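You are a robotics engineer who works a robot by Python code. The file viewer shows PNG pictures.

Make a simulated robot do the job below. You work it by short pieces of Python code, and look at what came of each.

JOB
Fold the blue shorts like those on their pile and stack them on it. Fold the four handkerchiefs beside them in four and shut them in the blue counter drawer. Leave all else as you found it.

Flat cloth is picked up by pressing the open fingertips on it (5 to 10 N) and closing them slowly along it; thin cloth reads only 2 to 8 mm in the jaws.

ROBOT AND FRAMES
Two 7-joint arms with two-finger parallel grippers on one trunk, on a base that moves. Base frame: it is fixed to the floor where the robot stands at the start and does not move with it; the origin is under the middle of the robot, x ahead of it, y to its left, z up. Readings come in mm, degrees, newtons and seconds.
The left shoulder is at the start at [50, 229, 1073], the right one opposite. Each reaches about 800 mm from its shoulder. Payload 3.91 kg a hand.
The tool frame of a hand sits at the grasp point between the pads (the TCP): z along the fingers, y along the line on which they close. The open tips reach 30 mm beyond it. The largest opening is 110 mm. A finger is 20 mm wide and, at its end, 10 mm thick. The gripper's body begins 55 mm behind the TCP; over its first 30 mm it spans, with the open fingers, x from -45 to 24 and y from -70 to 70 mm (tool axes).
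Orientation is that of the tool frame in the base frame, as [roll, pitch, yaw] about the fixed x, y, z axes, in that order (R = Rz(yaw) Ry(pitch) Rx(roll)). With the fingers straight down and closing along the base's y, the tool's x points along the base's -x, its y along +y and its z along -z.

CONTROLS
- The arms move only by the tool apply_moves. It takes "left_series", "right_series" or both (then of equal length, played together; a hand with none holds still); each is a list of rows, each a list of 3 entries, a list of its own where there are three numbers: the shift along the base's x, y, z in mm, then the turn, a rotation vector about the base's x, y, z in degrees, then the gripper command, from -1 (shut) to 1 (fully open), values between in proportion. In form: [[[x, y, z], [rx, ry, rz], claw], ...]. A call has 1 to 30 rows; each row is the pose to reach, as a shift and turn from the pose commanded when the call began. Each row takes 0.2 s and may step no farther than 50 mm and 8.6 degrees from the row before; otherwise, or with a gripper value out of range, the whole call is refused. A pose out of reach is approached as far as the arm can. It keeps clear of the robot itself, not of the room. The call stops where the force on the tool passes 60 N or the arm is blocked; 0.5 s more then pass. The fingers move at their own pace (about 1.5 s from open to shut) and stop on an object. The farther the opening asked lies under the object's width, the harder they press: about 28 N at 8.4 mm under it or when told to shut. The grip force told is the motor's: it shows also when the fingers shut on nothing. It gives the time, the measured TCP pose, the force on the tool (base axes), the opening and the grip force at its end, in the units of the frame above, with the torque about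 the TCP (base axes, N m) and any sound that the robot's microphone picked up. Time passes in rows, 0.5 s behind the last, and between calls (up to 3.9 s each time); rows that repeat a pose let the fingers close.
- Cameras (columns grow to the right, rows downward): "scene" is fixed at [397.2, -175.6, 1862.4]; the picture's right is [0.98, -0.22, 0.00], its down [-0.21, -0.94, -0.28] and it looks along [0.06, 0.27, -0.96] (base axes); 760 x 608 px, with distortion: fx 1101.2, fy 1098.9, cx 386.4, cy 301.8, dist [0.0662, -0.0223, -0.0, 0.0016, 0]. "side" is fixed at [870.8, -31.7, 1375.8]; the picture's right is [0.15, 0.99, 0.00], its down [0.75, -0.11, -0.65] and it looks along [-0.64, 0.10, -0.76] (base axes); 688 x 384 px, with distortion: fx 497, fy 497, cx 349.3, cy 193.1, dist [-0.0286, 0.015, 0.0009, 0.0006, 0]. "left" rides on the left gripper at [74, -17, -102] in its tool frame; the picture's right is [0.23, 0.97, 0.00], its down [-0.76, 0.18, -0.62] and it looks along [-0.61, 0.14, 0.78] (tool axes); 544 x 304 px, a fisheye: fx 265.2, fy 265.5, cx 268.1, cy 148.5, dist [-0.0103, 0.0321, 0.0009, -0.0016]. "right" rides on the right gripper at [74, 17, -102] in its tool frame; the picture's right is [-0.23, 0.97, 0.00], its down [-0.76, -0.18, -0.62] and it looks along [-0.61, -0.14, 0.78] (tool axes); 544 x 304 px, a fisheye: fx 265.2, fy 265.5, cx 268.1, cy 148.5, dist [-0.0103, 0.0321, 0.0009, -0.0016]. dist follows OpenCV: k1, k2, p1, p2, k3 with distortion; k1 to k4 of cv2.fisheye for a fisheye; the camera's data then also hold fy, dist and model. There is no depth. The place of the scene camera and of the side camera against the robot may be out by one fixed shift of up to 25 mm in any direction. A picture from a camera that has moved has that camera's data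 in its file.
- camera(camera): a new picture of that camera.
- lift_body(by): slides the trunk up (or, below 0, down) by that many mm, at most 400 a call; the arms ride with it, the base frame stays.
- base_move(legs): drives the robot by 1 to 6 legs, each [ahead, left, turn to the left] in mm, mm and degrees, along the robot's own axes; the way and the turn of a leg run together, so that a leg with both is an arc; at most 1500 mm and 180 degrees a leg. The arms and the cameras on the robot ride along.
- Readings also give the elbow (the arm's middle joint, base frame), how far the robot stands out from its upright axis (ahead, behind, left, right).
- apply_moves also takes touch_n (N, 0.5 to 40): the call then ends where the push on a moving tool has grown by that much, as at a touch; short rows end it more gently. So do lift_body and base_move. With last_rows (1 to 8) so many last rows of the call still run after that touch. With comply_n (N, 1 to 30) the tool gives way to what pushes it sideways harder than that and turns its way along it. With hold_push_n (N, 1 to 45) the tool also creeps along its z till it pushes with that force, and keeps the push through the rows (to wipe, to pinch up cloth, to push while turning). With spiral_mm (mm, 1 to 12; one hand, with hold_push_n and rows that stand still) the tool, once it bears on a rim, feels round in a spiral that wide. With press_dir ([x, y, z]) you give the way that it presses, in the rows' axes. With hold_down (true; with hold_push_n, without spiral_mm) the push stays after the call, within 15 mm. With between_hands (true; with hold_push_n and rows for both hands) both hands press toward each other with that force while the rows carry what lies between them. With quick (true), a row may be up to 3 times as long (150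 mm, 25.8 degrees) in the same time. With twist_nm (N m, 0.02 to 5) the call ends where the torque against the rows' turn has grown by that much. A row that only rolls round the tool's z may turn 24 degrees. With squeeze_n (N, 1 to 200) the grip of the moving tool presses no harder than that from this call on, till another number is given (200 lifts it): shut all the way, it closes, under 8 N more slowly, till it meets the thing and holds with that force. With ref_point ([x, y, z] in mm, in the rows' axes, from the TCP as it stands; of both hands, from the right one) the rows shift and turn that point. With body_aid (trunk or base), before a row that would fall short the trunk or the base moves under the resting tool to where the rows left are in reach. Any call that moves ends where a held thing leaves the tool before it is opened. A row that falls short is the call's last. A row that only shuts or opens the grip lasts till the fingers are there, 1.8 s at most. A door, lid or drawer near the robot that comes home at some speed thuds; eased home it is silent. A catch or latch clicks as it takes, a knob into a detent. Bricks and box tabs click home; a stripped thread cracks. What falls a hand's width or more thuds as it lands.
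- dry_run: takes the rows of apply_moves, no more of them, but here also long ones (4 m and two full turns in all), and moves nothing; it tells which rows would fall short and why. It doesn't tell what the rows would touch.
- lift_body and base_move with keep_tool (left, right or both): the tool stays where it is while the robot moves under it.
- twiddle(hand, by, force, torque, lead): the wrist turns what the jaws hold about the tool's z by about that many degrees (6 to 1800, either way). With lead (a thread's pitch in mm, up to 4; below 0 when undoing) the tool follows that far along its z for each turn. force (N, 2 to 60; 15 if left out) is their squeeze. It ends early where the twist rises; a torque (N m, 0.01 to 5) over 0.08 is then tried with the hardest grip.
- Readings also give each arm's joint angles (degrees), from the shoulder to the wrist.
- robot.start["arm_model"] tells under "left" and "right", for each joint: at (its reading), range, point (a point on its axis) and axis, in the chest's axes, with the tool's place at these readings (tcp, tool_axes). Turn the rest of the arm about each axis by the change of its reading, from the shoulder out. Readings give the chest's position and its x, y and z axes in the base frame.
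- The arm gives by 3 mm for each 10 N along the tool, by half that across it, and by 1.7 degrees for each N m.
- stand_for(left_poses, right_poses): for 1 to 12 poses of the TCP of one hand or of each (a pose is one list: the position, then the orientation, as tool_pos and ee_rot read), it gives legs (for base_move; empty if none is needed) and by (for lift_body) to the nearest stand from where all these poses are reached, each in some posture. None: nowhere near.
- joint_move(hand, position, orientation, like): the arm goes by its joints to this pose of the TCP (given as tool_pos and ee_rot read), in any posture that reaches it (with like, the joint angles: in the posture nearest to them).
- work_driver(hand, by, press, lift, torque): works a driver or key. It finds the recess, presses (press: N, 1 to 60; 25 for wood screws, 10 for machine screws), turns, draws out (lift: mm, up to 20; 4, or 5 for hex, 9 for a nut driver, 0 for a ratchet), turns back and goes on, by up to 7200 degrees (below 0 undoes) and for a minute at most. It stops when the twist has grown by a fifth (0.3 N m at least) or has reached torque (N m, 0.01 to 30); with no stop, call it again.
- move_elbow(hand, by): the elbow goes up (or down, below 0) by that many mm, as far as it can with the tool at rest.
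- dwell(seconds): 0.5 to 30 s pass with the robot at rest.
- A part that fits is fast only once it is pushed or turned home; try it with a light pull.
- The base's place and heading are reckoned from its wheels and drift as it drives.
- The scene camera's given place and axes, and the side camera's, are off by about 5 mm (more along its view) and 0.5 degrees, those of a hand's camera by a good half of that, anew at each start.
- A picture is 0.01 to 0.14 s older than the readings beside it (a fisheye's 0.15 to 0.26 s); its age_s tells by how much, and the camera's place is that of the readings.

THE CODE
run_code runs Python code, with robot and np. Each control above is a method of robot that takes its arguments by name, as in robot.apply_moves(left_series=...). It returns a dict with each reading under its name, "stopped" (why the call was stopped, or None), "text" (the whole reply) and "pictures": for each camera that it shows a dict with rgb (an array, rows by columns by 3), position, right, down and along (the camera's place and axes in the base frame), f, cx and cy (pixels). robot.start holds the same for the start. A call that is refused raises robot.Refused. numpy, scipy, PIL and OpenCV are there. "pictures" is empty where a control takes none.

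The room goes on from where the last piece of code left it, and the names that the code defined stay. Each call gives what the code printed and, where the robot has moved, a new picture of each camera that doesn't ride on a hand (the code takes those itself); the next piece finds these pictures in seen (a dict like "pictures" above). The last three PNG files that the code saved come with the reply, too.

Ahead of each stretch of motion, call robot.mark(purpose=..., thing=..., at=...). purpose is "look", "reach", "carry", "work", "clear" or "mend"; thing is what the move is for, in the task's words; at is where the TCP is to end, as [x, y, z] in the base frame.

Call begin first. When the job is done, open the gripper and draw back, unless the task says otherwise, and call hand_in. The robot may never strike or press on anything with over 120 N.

Request:
begin()

```text
The code runs in /workdir/runs/start0.
clock: 0.0
left_tool_pos: [393.8, 224.3, 946.4]
left_ee_rot: [179.7, -0.2, -179.7]
left_force: [0.0, 0.0, 0.0]
left_moment: [0.0, 0.0, 0.0]
left_gripper_width: 110.0
left_grip_force: 0.0
left_joint angles: [96.3, 56.3, -85.0, 117.5, 97.9, -97.8, 62.2]
left_elbow: [236.9, 476.1, 1094.9]
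right_tool_pos: [397.0, -134.7, 981.1]
right_ee_rot: [179.8, 0.2, 179.5]
right_force: [0.0, 0.0, 0.0]
right_moment: [0.0, 0.0, 0.0]
right_gripper_width: 110.0
right_grip_force: 0.1
right_joint angles: [101.5, 40.3, -84.8, 112.6, -77.1, 97.9, -105.9]
right_elbow: [294.1, -413.7, 1123.8]
trunk travel left (down, up): [-293.0, 210.0]
robot x, y, heading: [-0.9, -3.3, -0.2]
stands out: [440.0, 300.0, 540.0, 470.0]
chest position: [0.0, -0.1, 1072.7]
chest axes: [[1.0, 0.0, 0.0], [0.0, 1.0, 0.0], [0.0, 0.0, 1.0]]
at 0 s; pictures: scene, side
```

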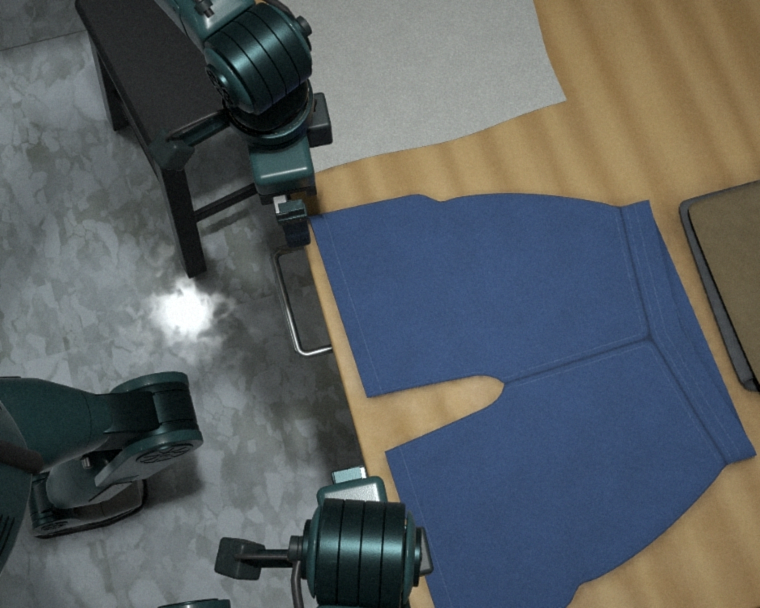

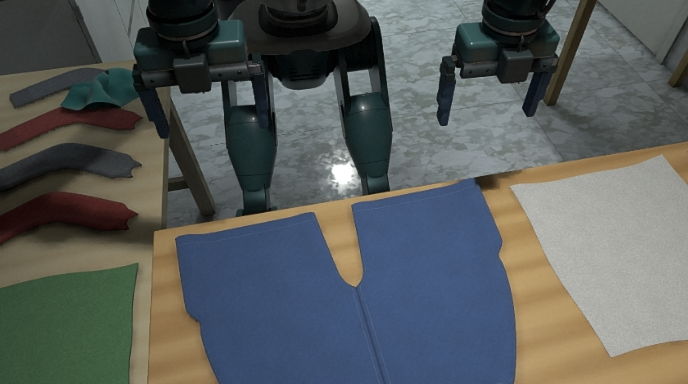

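```python
from PIL import Image
import cv2, json
print(robot.start.keys())
for k,v in robot.start.items():
    if k not in ('pictures','text'): print(k, v)
P={}
for c in ['scene','side','left','right']:
    r=robot.camera(camera=c)
    p=r['pictures'][c]; P[c]=p
    print(c,{k:v for k,v in p.items() if k!='rgb'})
def save(p,name,s=2):
    im=Image.fromarray(np.asarray(p['rgb'] if isinstance(p,dict) else p).astype(np.uint8)); im=im.resize((int(im.width*s),int(im.height*s)),Image.LANCZOS); im.save(name)
save(P['scene'],'scene.png');save(P['left'],'l.png');save(P['right'],'r.png')
```

```text
dict_keys(['stopped', 'text', 'clock', 'left_tool_pos', 'left_ee_rot', 'left_force', 'left_moment', 'left_gripper_width', 'left_grip_force', 'left_joint angles', 'left_elbow', 'right_tool_pos', 'right_ee_rot', 'right_force', 'right_moment', 'right_gripper_width', 'right_grip_force', 'right_joint angles', 'right_elbow', 'trunk travel left (down, up)', 'robot x, y, heading', 'stands out', 'chest position', 'chest axes', 'pictures', 'arm_model'])
stopped None
clock 0.0
left_tool_pos [393.8, 224.3, 946.4]
left_ee_rot [179.7, -0.2, -179.7]
left_force [0.0, 0.0, 0.0]
left_moment [0.0, 0.0, 0.0]
left_gripper_width 110.0
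left_grip_force 0.0
left_joint angles [96.3, 56.3, -85.0, 117.5, 97.9, -97.8, 62.2]
left_elbow [236.9, 476.1, 1094.9]
right_tool_pos [397.0, -134.7, 981.1]
right_ee_rot [179.8, 0.2, 179.5]
right_force [0.0, 0.0, 0.0]
right_moment [0.0, 0.0, 0.0]
right_gripper_width 110.0
right_grip_force 0.1
right_joint angles [101.5, 40.3, -84.8, 112.6, -77.1, 97.9, -105.9]
right_elbow [294.1, -413.7, 1123.8]
trunk travel left (down, up) [-293.0, 210.0]
robot x, y, heading [-0.9, -3.3, -0.2]
stands out [440.0, 300.0, 540.0, 470.0]
chest position [0.0, -0.1, 1072.7]
chest axes [[1.0, 0.0, 0.0], [0.0, 1.0, 0.0], [0.0, 0.0, 1.0]]
arm_model {'left': {'at': [96.27, 56.33, -84.99, 117.55, 97.91, -97.78, 62.21], 'range': [[-66.0, 170.0], [-23.0, 147.0], [-147.0, 147.0], [2.0, 144.0], [-164.0, 164.0], [-115.0, 115.0], [-172.0, 172.0]], 'point': [[50.0, 164.6, 0.0], [50.0, 229.0, 0.0], [101.3, 306.4, 5.6], [237.1, 475.9, 22.3], [299.3, 401.6, 37.4], [394.6, 223.2, 63.8], [394.4, 223.5, 8.8]], 'axis': [[0.0, -1.0, 0.0], [-0.1092, 0.0, 0.994], [-0.5511, -0.8322, -0.0605], [0.181, -0.0484, -0.9823], [-0.4673, 0.8746, -0.1293], [-0.882, -0.4712, 0.0007], [0.0035, -0.0051, 1.0]], 'slides': [False, False, False, False, False, False, False], 'tcp': [394.0, 224.2, -126.2], 'tool_axes': [[-1.0, -0.0056, 0.0035], [-0.0056, 1.0, 0.0051], [-0.0035, 0.0051, -1.0]]}, 'right': {'at': [101.48, 40.29, -84.81, 112.63, -77.13, 97.92, -105.87], 'range': [[-66.0, 170.0], [-23.0, 147.0], [-147.0, 147.0], [2.0, 144.0], [-164.0, 164.0], [-115.0, 115.0], [-172.0, 172.0]], 'point': [[50.0, -164.6, 0.0], [50.0, -229.0, 0.0], [119.5, -289.1, 14.1], [294.0, -414.3, 51.4], [339.2, -329.2, 69.5], [396.0, -135.4, 98.4], [396.2, -135.2, 43.4]], 'axis': [[0.0, -1.0, 0.0], [0.199, 0.0, -0.98], [0.7475, -0.6467, 0.1518], [-0.2555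, -0.069, 0.9643], [0.2783, 0.95, 0.1417], [-0.9595, 0.2815, -0.0032], [0.0041, 0.0029, -1.0]], 'slides': [False, False, False, False, False, False, False], 'tcp': [396.8, -134.8, -91.6], 'tool_axes': [[-1.0, 0.0084, -0.0041], [0.0084, 1.0, 0.0029], [0.0041, 0.0029, -1.0]]}}
scene {'position': array([ 397.2, -175.6, 1862.4]), 'right': array([ 0.9752, -0.2213,  0.    ]), 'down': array([-0.2126, -0.9367, -0.2784]), 'along': array([ 0.0616,  0.2715, -0.9605]), 'f': 1101.2, 'cx': 386.4, 'cy': 301.8, 'fy': 1098.9, 'dist': array([ 0.0662, -0.0223, -0.    ,  0.0016,  0.    ]), 'model': 'radial', 'age_s': 0.024}
side {'position': array([ 870.8,  -31.7, 1375.8]), 'right': array([0.1503, 0.9886, 0.    ]), 'down': array([ 0.7535, -0.1146, -0.6474]), 'along': array([-0.6401,  0.0973, -0.7621]), 'f': 497.0, 'cx': 349.3, 'cy': 193.1, 'fy': 497.0, 'dist': array([-0.0286,  0.015 ,  0.0009,  0.0006,  0.    ]), 'model': 'radial', 'age_s': 0.045}
left {'position': array([ 321.1,  204.7, 1048.6]), 'right': array([-0.2319,  0.9727,  0.0062]), 'down': array([0.7639, 0.1782, 0.6203]), 'along': array([ 0.6022,  0.1487, -0.7843]), 'f': 265.2, 'cx': 268.1, 'cy': 148.5, 'fy': 265.5, 'dist': array([-0.0103,  0.0321,  0.0009, -0.0016]), 'model': 'fisheye', 'age_s': 0.168}
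right {'position': array([ 322.8, -117. , 1084. ]), 'right': array([0.2362, 0.9717, 0.0036]), 'down': array([ 0.7583, -0.1867,  0.6246]), 'along': array([ 0.6076, -0.1449, -0.781 ]), 'f': 265.2, 'cx': 268.1, 'cy': 148.5, 'fy': 265.5, 'dist': array([-0.0103,  0.0321,  0.0009, -0.0016]), 'model': 'fisheye', 'age_s': 0.209}
at 0 s; pictures: scene.png, l.png, r.png
```

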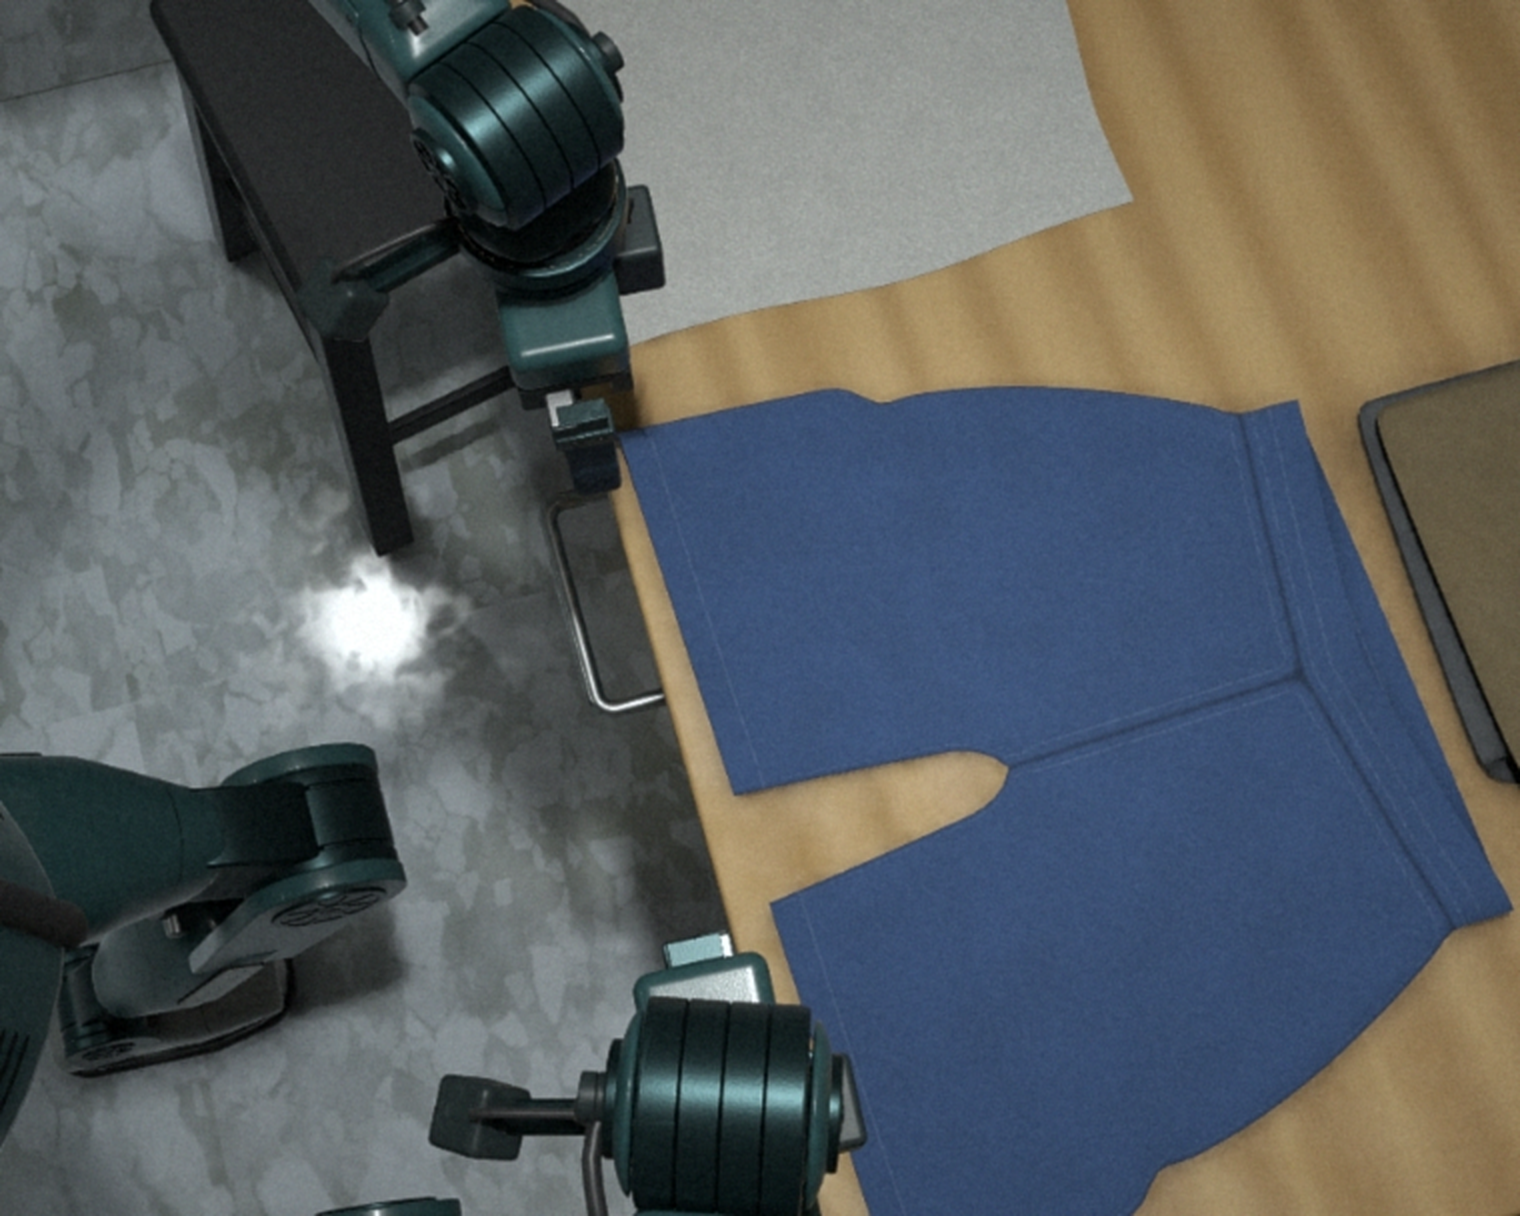

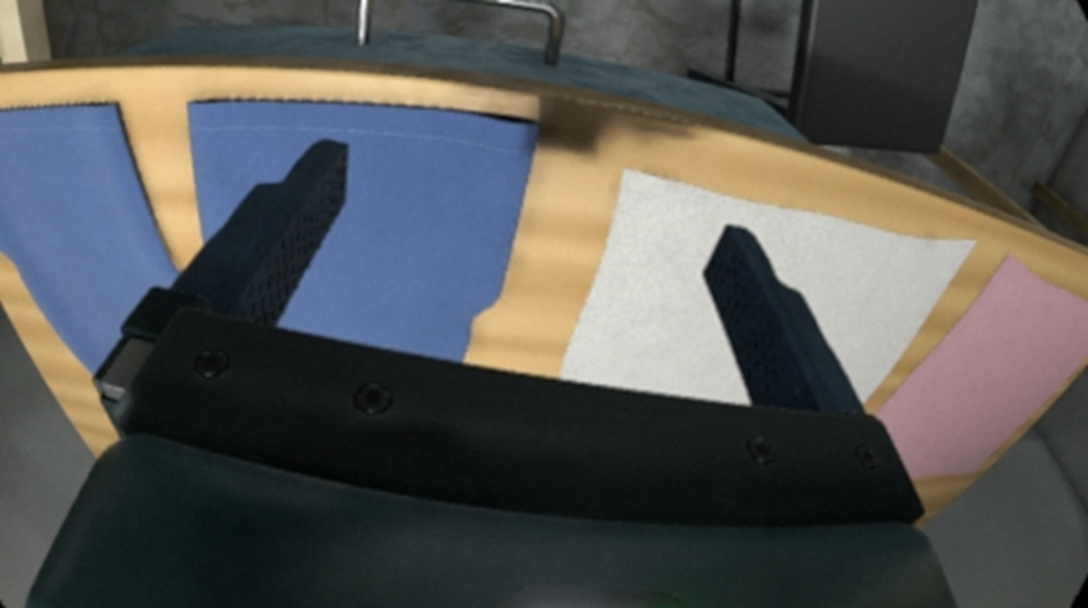

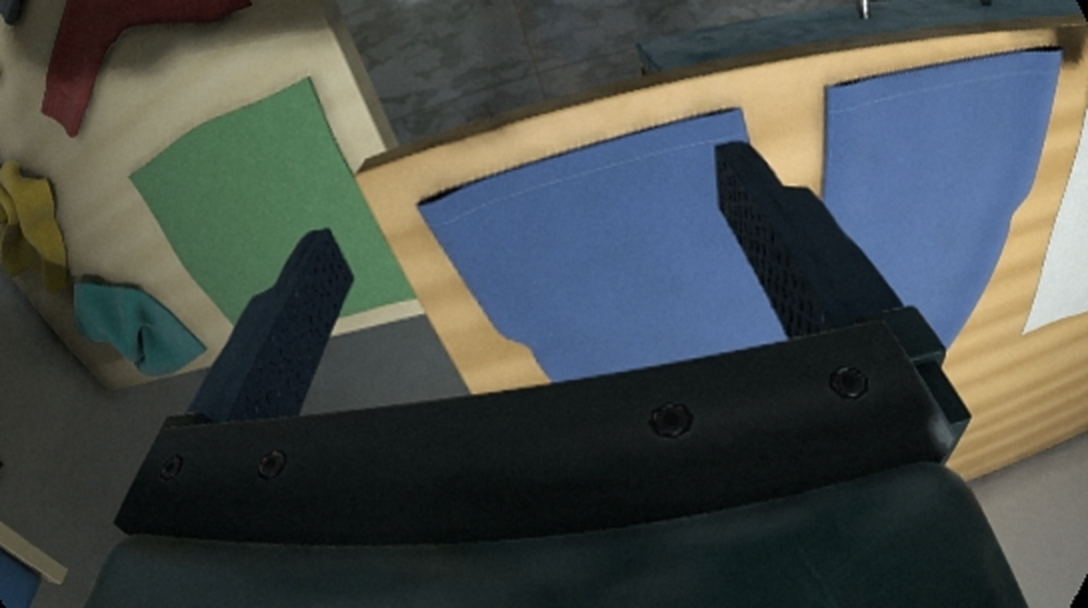

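```python
def KD(p):
    K=np.array([[p['f'],0,p['cx']],[0,p.get('fy',p['f']),p['cy']],[0,0,1.]]); return K,np.array(p['dist'],float)
def Rm(p): return np.array([p['right'],p['down'],p['along']],float)
def ray(p,uv):
    K,D=KD(p); uv=np.array(uv,float).reshape(-1,1,2)
    n=(cv2.fisheye.undistortPoints(uv,K,D.reshape(4,1)) if p['model']=='fisheye' else cv2.undistortPoints(uv,K,D)).reshape(-1,2)
    d=np.c_[n,np.ones(len(n))]@Rm(p); return d/np.linalg.norm(d,axis=1,keepdims=True)
def onz(p,uv,z):
    d=ray(p,uv); o=np.array(p['position']); t=(z-o[2])/d[:,2]; return (o+d*t[:,None]).round(1)
def proj(p,X):
    X=np.array(X,float).reshape(-1,3); c=(X-np.array(p['position']))@Rm(p).T; K,D=KD(p)
    if p['model']=='fisheye':
        r=np.hypot(c[:,0],c[:,1]); th=np.arctan2(r,c[:,2]); td=th*(1+D[0]*th**2+D[1]*th**4+D[2]*th**6+D[3]*th**8)
        s=td/np.maximum(r,1e-9); uv=np.c_[K[0,0]*c[:,0]*s+K[0,2],K[1,1]*c[:,1]*s+K[1,2]]
        uv[th>1.45]=-1e4; return uv
    x=c[:,0]/c[:,2]; y=c[:,1]/c[:,2]; r2=x*x+y*y; k=1+D[0]*r2+D[1]*r2**2+D[4]*r2**3
    xd=x*k+2*D[2]*x*y+D[3]*(r2+2*x*x); yd=y*k+D[2]*(r2+2*y*y)+2*D[3]*x*y
    uv=np.c_[K[0,0]*xd+K[0,2],K[1,1]*yd+K[1,2]]; uv[(c[:,2]<=0)|(r2>1.2)]=-1e4; return uv
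def tri(obs):
    A=np.zeros((3,3));b=np.zeros(3);L=[]
    for p,uv in obs:
        d=ray(p,uv)[0];o=np.array(p['position']);M=np.eye(3)-np.outer(d,d);A+=M;b+=M@o;L.append((M,o))
    X=np.linalg.solve(A,b);return X.round(1),[round(float(np.linalg.norm(M@(X-o))),1) for M,o in L]
def ortho(p,z,xr,yr,s=1.0,grid=100):
    # picture up = +x, left = +y
    xs=np.arange(xr[1],xr[0],-1/s); ys=np.arange(yr[1],yr[0],-1/s)
    Y,X=np.meshgrid(ys,xs); uv=proj(p,np.c_[X.ravel(),Y.ravel(),np.full(X.size,z)]).astype(np.float32)
    im=cv2.remap(np.asarray(p['rgb']).astype(np.uint8),uv[:,0].reshape(X.shape),uv[:,1].reshape(X.shape),cv2.INTER_CUBIC)
    im=np.ascontiguousarray(im)
    if grid:
        ov=im.copy()
        for x in range(int(np.ceil(xr[0]/grid))*grid,int(xr[1])+1,grid):
            r=int(round((xr[1]-x)*s)); cv2.line(ov,(0,r),(im.shape[1],r),(255,255,0),1); cv2.putText(im,str(x),(2,r-2),0,0.4,(255,255,0),1);cv2.putText(ov,str(x),(2,r-2),0,0.4,(255,255,0),1)
        for y in range(int(np.ceil(yr[0]/grid))*grid,int(yr[1])+1,grid):
            c=int(round((yr[1]-y)*s)); cv2.line(ov,(c,0),(c,im.shape[0]),(255,255,0),1); cv2.putText(im,str(y),(c+2,12),0,0.4,(255,255,0),1);cv2.putText(ov,str(y),(c+2,12),0,0.4,(255,255,0),1)
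        im=cv2.addWeighted(im,0.7,ov,0.3,0)
    return im
def sv(im,name): Image.fromarray(im).save(name)
S0=dict(P)
for a,b,l,r in [((368,397),(352,204),(95,51),(414,43)),((386,451.5),(314,212),(59,51),(370,54)),((504,384),(357,287),None,None),((566,100),(611,357),None,(512,167)),((309,218),(474,179),(269,61),(530,25))]:
    print(tri([(P['scene'],a),(P['side'],b)]), tri([(P['scene'],a),(P['side'],b)]+([(P['left'],l)] if l else [])+([(P['right'],r)] if r else [])))
save(P['side'],'side.png',2.2)
```

```text
(array([425.3,  35.1, 819. ]), [5.0, 5.0]) (array([423.6,  36.8, 806.8]), [4.9, 8.4, 5.4, 6.0])
(array([430.4, -20.1, 817.4]), [4.6, 4.6]) (array([429.2, -19.2, 804.8]), [4.2, 8.7, 6.9, 7.3])
(array([556.8,  20.5, 813.1]), [5.7, 5.7]) (array([556.8,  20.5, 813.1]), [5.7, 5.7])
(array([694.6, 294.3, 821.9]), [4.2, 4.2]) (array([695.1, 296.1, 815. ]), [3.0, 6.2, 3.4])
(array([407.8, 224.3, 823. ]), [3.1, 3.1]) (array([406. , 225.8, 815.1]), [2.2, 5.9, 5.0, 6.5])
at 0 s; pictures: side.png
```

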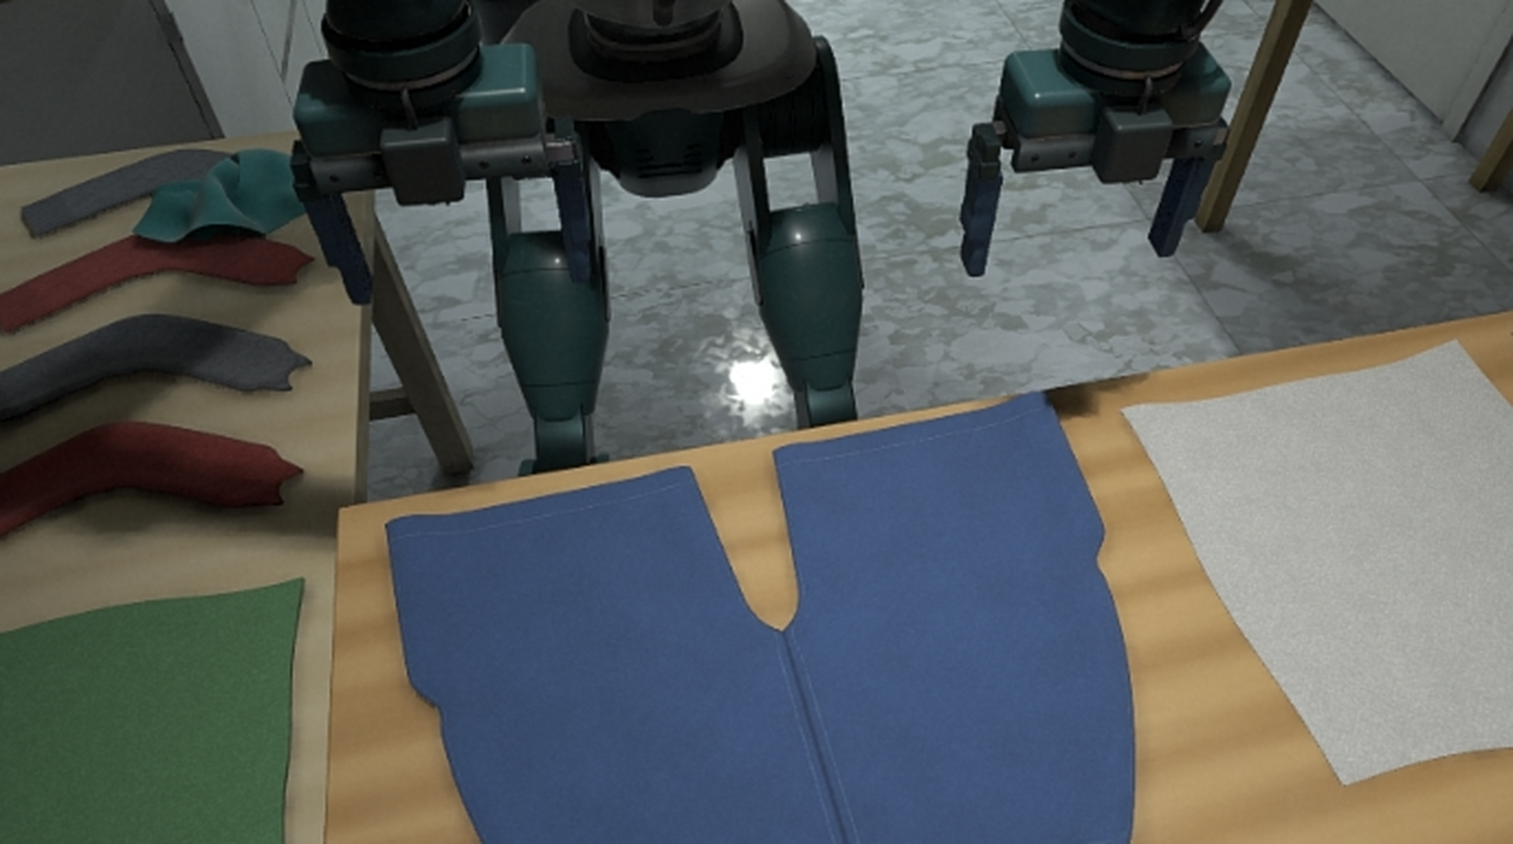

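```python
print(tri([(P['left'],(95,51)),(P['right'],(414,43))]),tri([(P['left'],(59,51)),(P['right'],(370,54))]),tri([(P['left'],(269,61)),(P['right'],(530,25))]))
a=ortho(P['scene'],810,(100,1100),(-900,1200),0.7)
b=ortho(P['side'],810,(100,1100),(-900,1200),0.7)
sv(np.vstack([a,b]),'a.png')
a=ortho(P['left'],805,(100,1200),(-900,1400),0.65)
b=ortho(P['right'],805,(100,1200),(-1200,1100),0.65)
sv(np.vstack([a,b]),'b.png')
```

```text
(array([427.9,  36.3, 797.5]), [2.7, 2.7]) (array([434.9, -21.1, 793.7]), [3.8, 3.8]) (array([408.1, 226.8, 808.8]), [4.9, 4.9])
at 0 s; pictures: a.png, b.png
```

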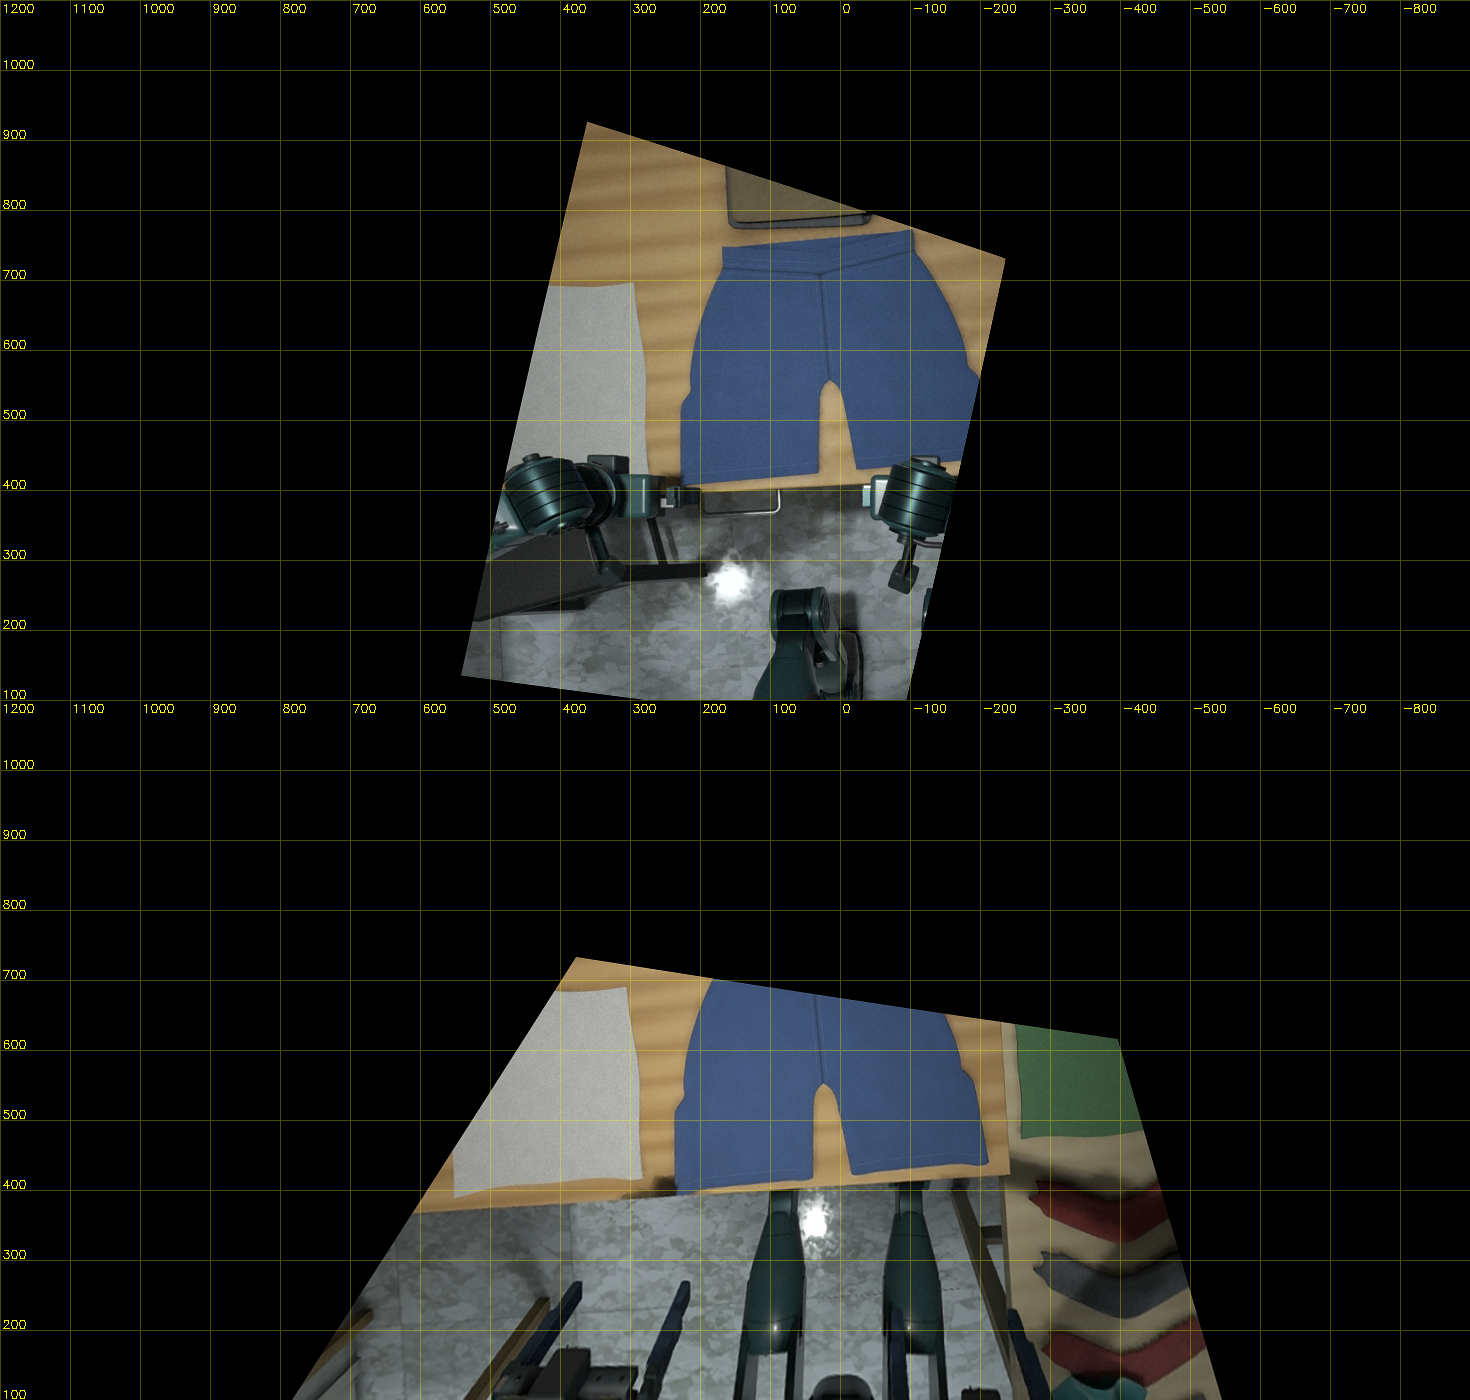

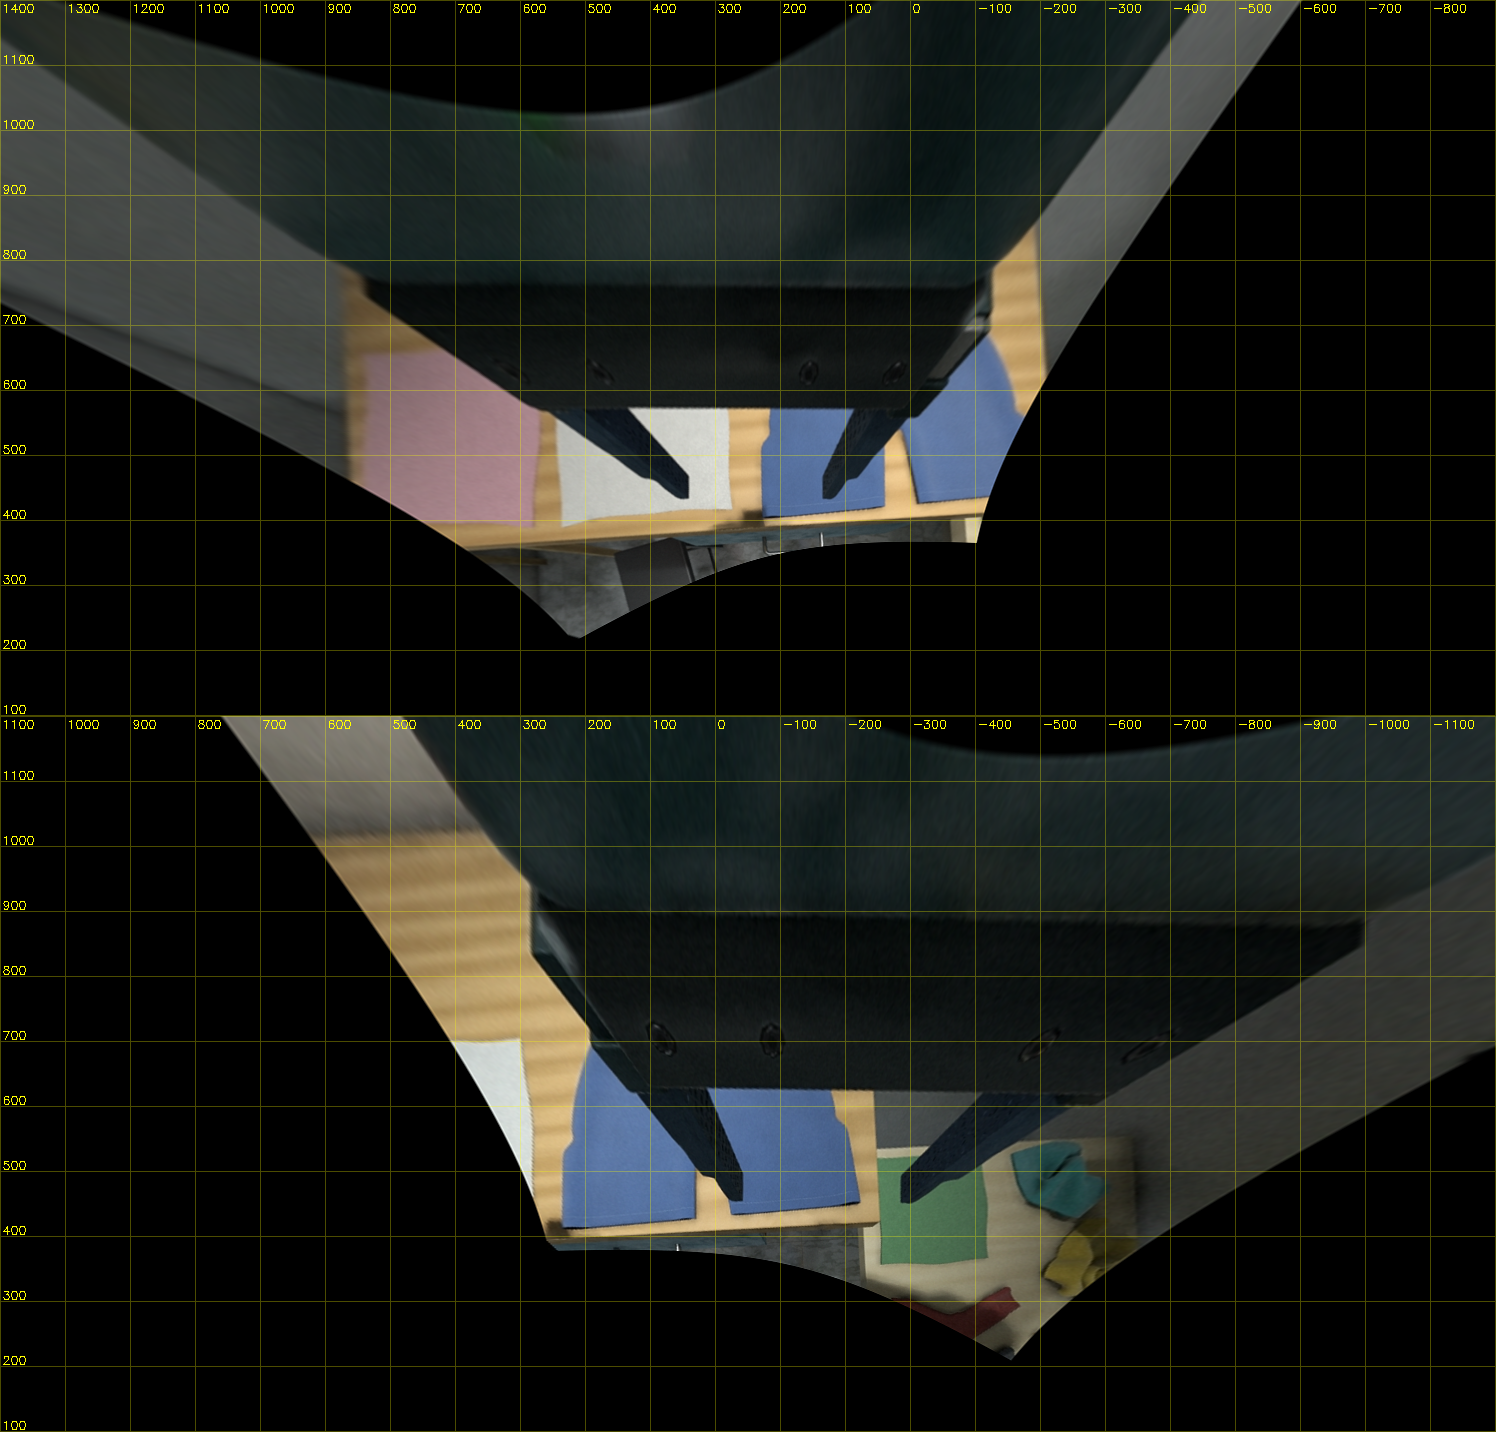

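```python
print(tri([(P['side'],(137.5,263)),(P['right'],(155,38.5))]))
print(tri([(P['side'],(137,214)),(P['right'],(125,2))]))
for z in (600,620,640,660):
    print(z,onz(P['right'],[(155,38.5),(65,88.5),(117,162)],z))
a=ortho(P['side'],620,(-600,1000),(-1200,0),0.6)
b=ortho(P['right'],620,(-600,1000),(-1200,0),0.6)
sv(np.hstack([a,b]),'a.png')
im=np.asarray(P['right']['rgb']).astype(float); im=(255*(im/255)**0.6).astype(np.uint8)
save(im[:, :280],'b.png',4)
im=np.asarray(P['left']['rgb']).astype(float); im=(255*(im/255)**0.6).astype(np.uint8)
save(im[:, 260:],'c.png',4)
```

```text
(array([ 375.2, -317.5,  669.8]), [2.3, 2.3])
(array([ 300.6, -317.5,  710.5]), [5.5, 5.5])
600 [[ 383.9 -354.3  600. ]
 [ 402.7 -638.3  600. ]
 [ 646.2 -621.1  600. ]]
620 [[ 381.4 -344.5  620. ]
 [ 399.4 -616.8  620. ]
 [ 632.9 -600.3  620. ]]
640 [[ 378.9 -334.7  640. ]
 [ 396.1 -595.2  640. ]
 [ 619.5 -579.5  640. ]]
660 [[ 376.3 -324.9  660. ]
 [ 392.8 -573.7  660. ]
 [ 606.1 -558.6  660. ]]
at 0 s; pictures: a.png, b.png, c.png
```

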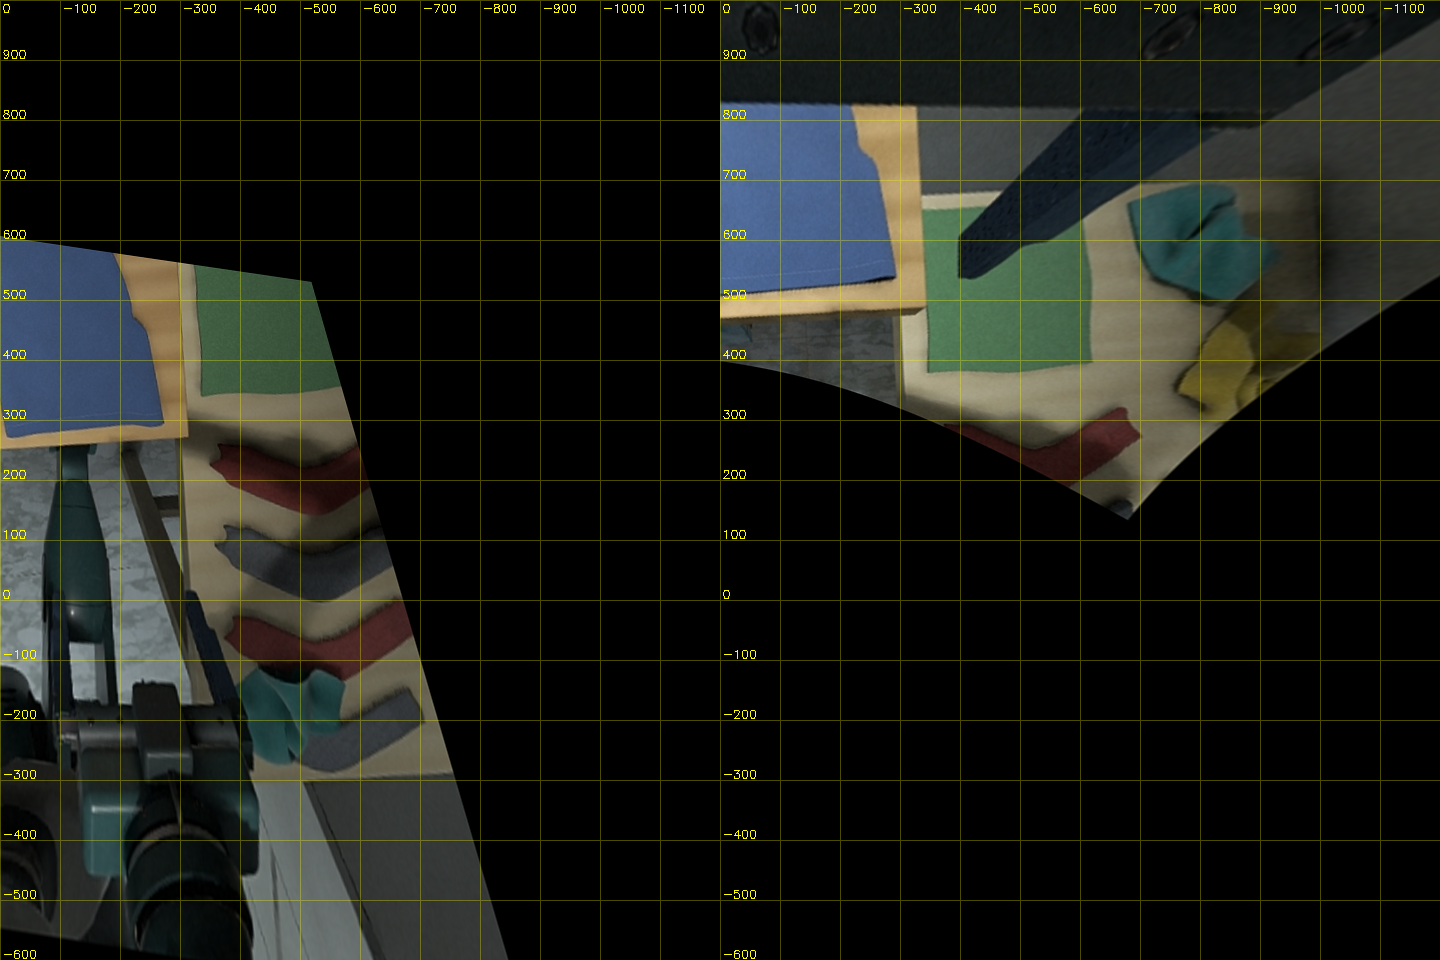

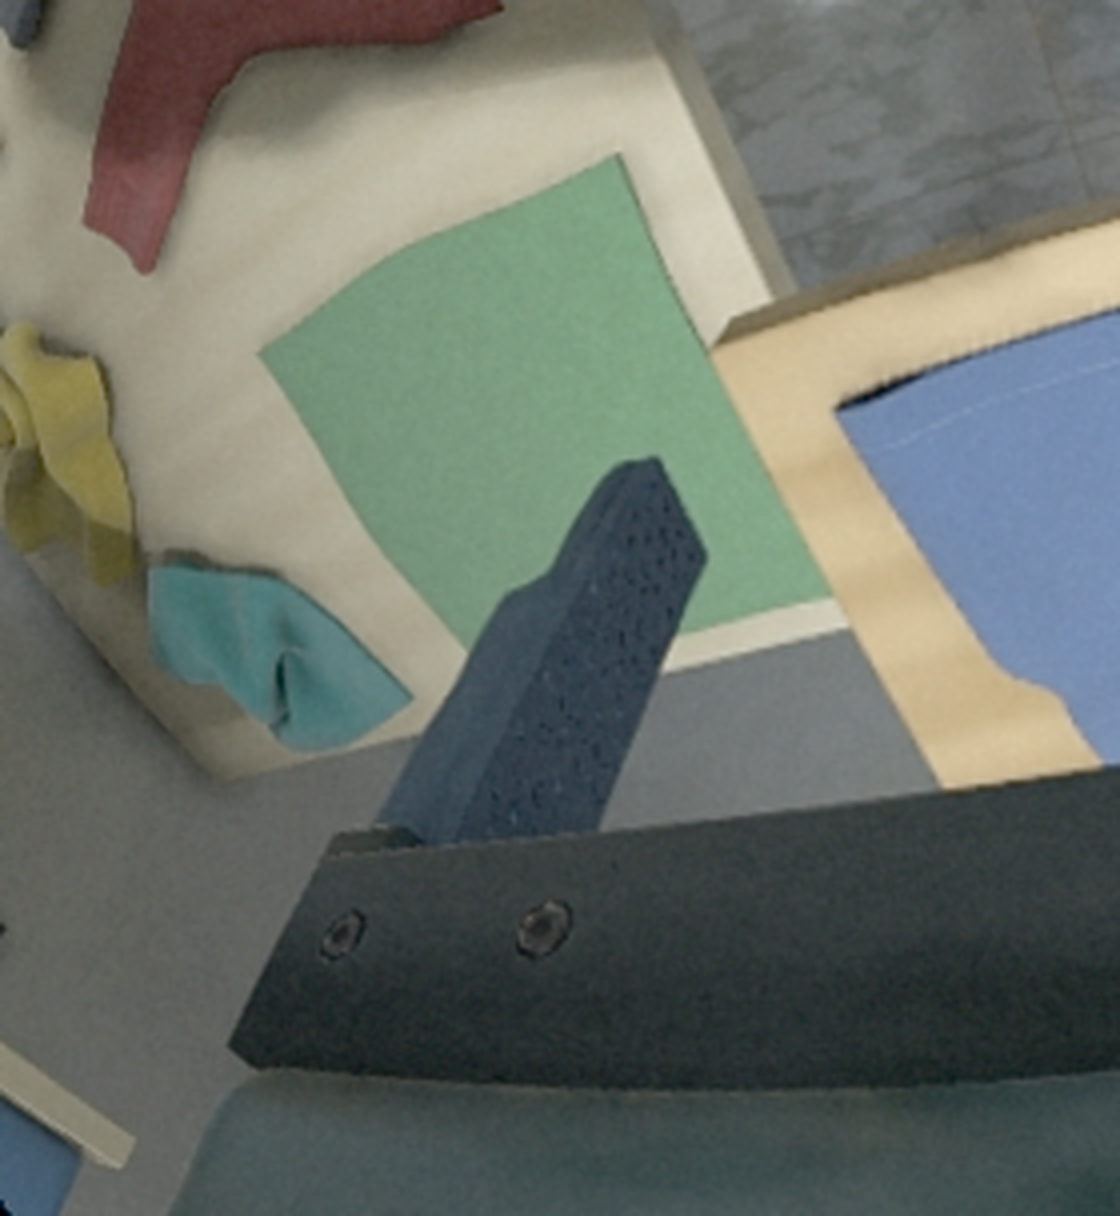

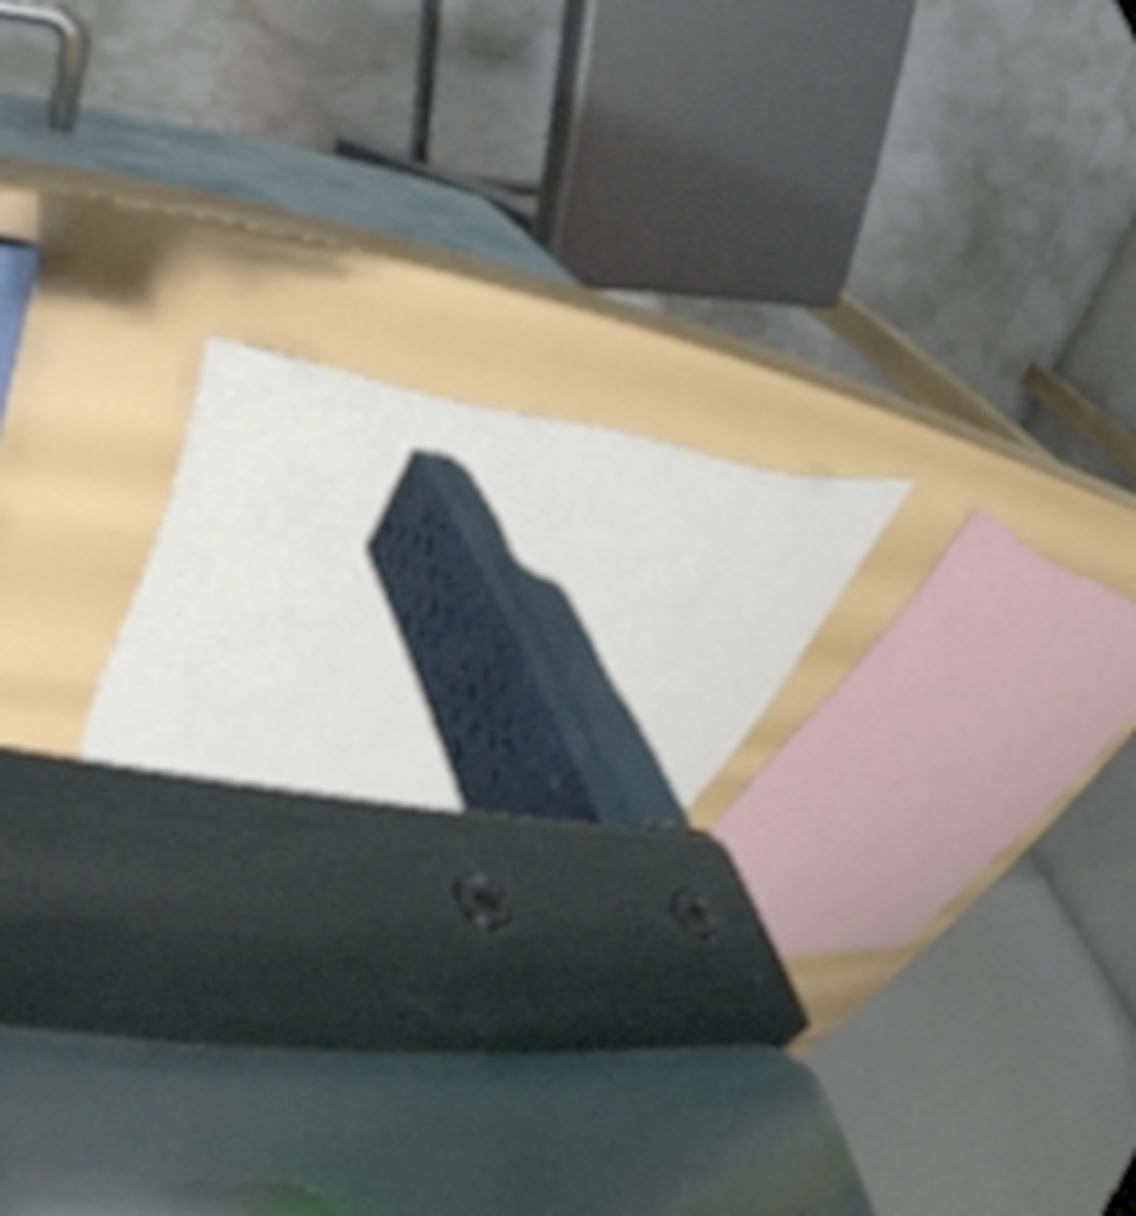

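```python
from scipy.spatial.transform import Rotation as Rot, Slerp
R0=Rot.from_matrix(np.diag([-1.,1,-1]))
def RT(yaw=0,tilt=0,roll=0):
    return Rot.from_euler('z',yaw,degrees=True)*Rot.from_euler('y',-tilt,degrees=True)*Rot.from_euler('x',roll,degrees=True)*R0
def eul(R): return R.as_euler('xyz',degrees=True)
ST={}
CMD={}
GR={'left':1.0,'right':1.0}
def upd(r,sync=()):
    ST.clear(); ST.update({k:v for k,v in r.items() if k not in('pictures',)})
    for h in sync: CMD[h]=(np.array(r[h+'_tool_pos'],float),Rot.from_euler('xyz',r[h+'_ee_rot'],degrees=True))
upd(robot.start,('left','right'))
def show(r=None,hs=('left','right')):
    r=r or ST
    if r.get('stopped'): print('STOPPED',r['stopped'])
    for h in hs: print(h,'pos',r[h+'_tool_pos'],'rot',r[h+'_ee_rot'],'F',r[h+'_force'],'w',r[h+'_gripper_width'],'gf',r[h+'_grip_force'],'elb',r[h+'_elbow'])
    known=('clock','left_','right_','trunk travel','robot x','stands out','chest ')
    for l in r['text'].split('\n'):
        if not l.startswith(known): print('  >',l)
def g(w): return float(np.clip(w/55.-1,-1,1))
def seg(p0,R0_,g0,p1,R1,g1,n):
    out=[];dv=(R1*R0_.inv()).as_rotvec()
    for i in range(1,n+1):
        t=i/n; out.append((p0+(p1-p0)*t,Rot.from_rotvec(dv*t)*R0_,g0+(g1-g0)*t))
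    return out
def need(p0,Ra,p1,Rb,step,astep): return max(1,int(np.ceil(np.linalg.norm(p1-p0)/step)),int(np.ceil(np.degrees((Rb*Ra.inv()).magnitude())/astep)))
def plan(W,step=45,astep=8):
    # W: {hand:[(pos,R|None,grip|None),...]} same number of waypoints per hand
    cur={h:(CMD[h][0],CMD[h][1],GR[h]) for h in W}; out={h:[] for h in W}
    for i in range(len(next(iter(W.values())))):
        T={}
        for h in W:
            w=W[h][i]; T[h]=(cur[h][0] if w[0] is None else np.array(w[0],float), cur[h][1] if w[1] is None else w[1], cur[h][2] if w[2] is None else w[2])
        st=step[i] if isinstance(step,(list,tuple)) else step
        n=max(need(cur[h][0],cur[h][1],T[h][0],T[h][1],st,astep) for h in W)
        for h in W: out[h]+=seg(*cur[h],*T[h],n); cur[h]=T[h]
    return out
def rows(h,L): return [[list(map(float,(p-CMD[h][0]).round(2))),list(map(float,np.degrees((R*CMD[h][1].inv()).as_rotvec()).round(3))),float(gg)] for p,R,gg in L]
def dry(out):
    n=len(next(iter(out.values()))); idx=sorted(set(np.linspace(0,n-1,min(n,30)).round().astype(int)))
    r=robot.dry_run(**{h+'_series':rows(h,[out[h][i] for i in idx]) for h in out}); print(r['text']); return r
def run(out,verbose=True,**kw):
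    n=len(next(iter(out.values())))
    k=int(np.ceil(n/30)); sz=int(np.ceil(n/k))
    for a in range(0,n,sz):
        r=robot.apply_moves(**{h+'_series':rows(h,out[h][a:a+sz]) for h in out},**kw)
        for h in out:
            p,R,gg=out[h][a:a+sz][-1]; CMD[h]=(p,R); GR[h]=gg
        upd(r)
        if r['stopped']:
            upd(r,tuple(out)); break
    if verbose: show(r,tuple(out))
    return r
def cam(c): return robot.camera(camera=c)['pictures'][c]
def bright(p,gm=0.7,flip=True):
    im=(255*(np.asarray(p['rgb']).astype(float)/255)**gm).astype(np.uint8); return im[::-1,::-1] if flip else im
o=plan({'left':[((470,470,1200),RT(0,15),1)],'right':[((590,-20,1150),RT(0,10),1)]})
dry(o)
robot.mark(purpose='look',thing='the pile of shorts and the handkerchiefs',at=[590,-20,1150])
r=run(o)
print(r['text'])
L1=cam('left');R1=cam('right')
save(bright(L1),'l.png',2.5);save(bright(R1),'r.png',2.5)
```

```text
every row is in reach
left pos [469.7, 469.9, 1200.6] rot [-179.9, 14.7, -180.0] F [-0.1, -0.2, -0.2] w 110.0 gf 0.1 elb [189.0, 479.0, 1193.8]
right pos [589.0, -20.0, 1149.4] rot [-179.9, 9.8, -179.8] F [-0.2, -0.3, -0.2] w 110.0 gf 0.0 elb [318.0, -150.1, 1208.9]
  > left joints allow a turn about the tool's z of: [170.0, -160.0]
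  > right joints allow a turn about the tool's z of: [320.0, -20.0]
clock: 2.4
left_tool_pos: [469.7, 469.9, 1200.6]
left_ee_rot: [-179.9, 14.7, -180.0]
left_force: [-0.1, -0.2, -0.2]
left_moment: [0.01, -0.01, 0.01]
left_gripper_width: 110.0
left_grip_force: 0.1
left_joint angles: [131.6, 57.1, -92.7, 62.5, 94.0, -114.3, 6.0]
left_elbow: [189.0, 479.0, 1193.8]
right_tool_pos: [589.0, -20.0, 1149.4]
right_ee_rot: [-179.9, 9.8, -179.8]
right_force: [-0.2, -0.3, -0.2]
right_moment: [0.04, -0.01, 0.0]
right_gripper_width: 110.0
right_grip_force: 0.0
right_joint angles: [116.7, -11.1, -85.1, 18.5, -86.1, 106.3, -149.4]
right_elbow: [318.0, -150.1, 1208.9]
left joints allow a turn about the tool's z of: [170.0, -160.0]
right joints allow a turn about the tool's z of: [320.0, -20.0]
trunk travel left (down, up): [-293.0, 210.0]
robot x, y, heading: [-0.9, -3.3, -0.2]
stands out: [620.0, 300.0, 540.0, 300.0]
chest position: [0.0, -0.1, 1072.2]
chest axes: [[1.0, 0.0, 0.0], [0.0, 1.0, 0.0001], [0.0, -0.0001, 1.0]]
at 2 s; pictures: scene, side, l.png, r.png
```

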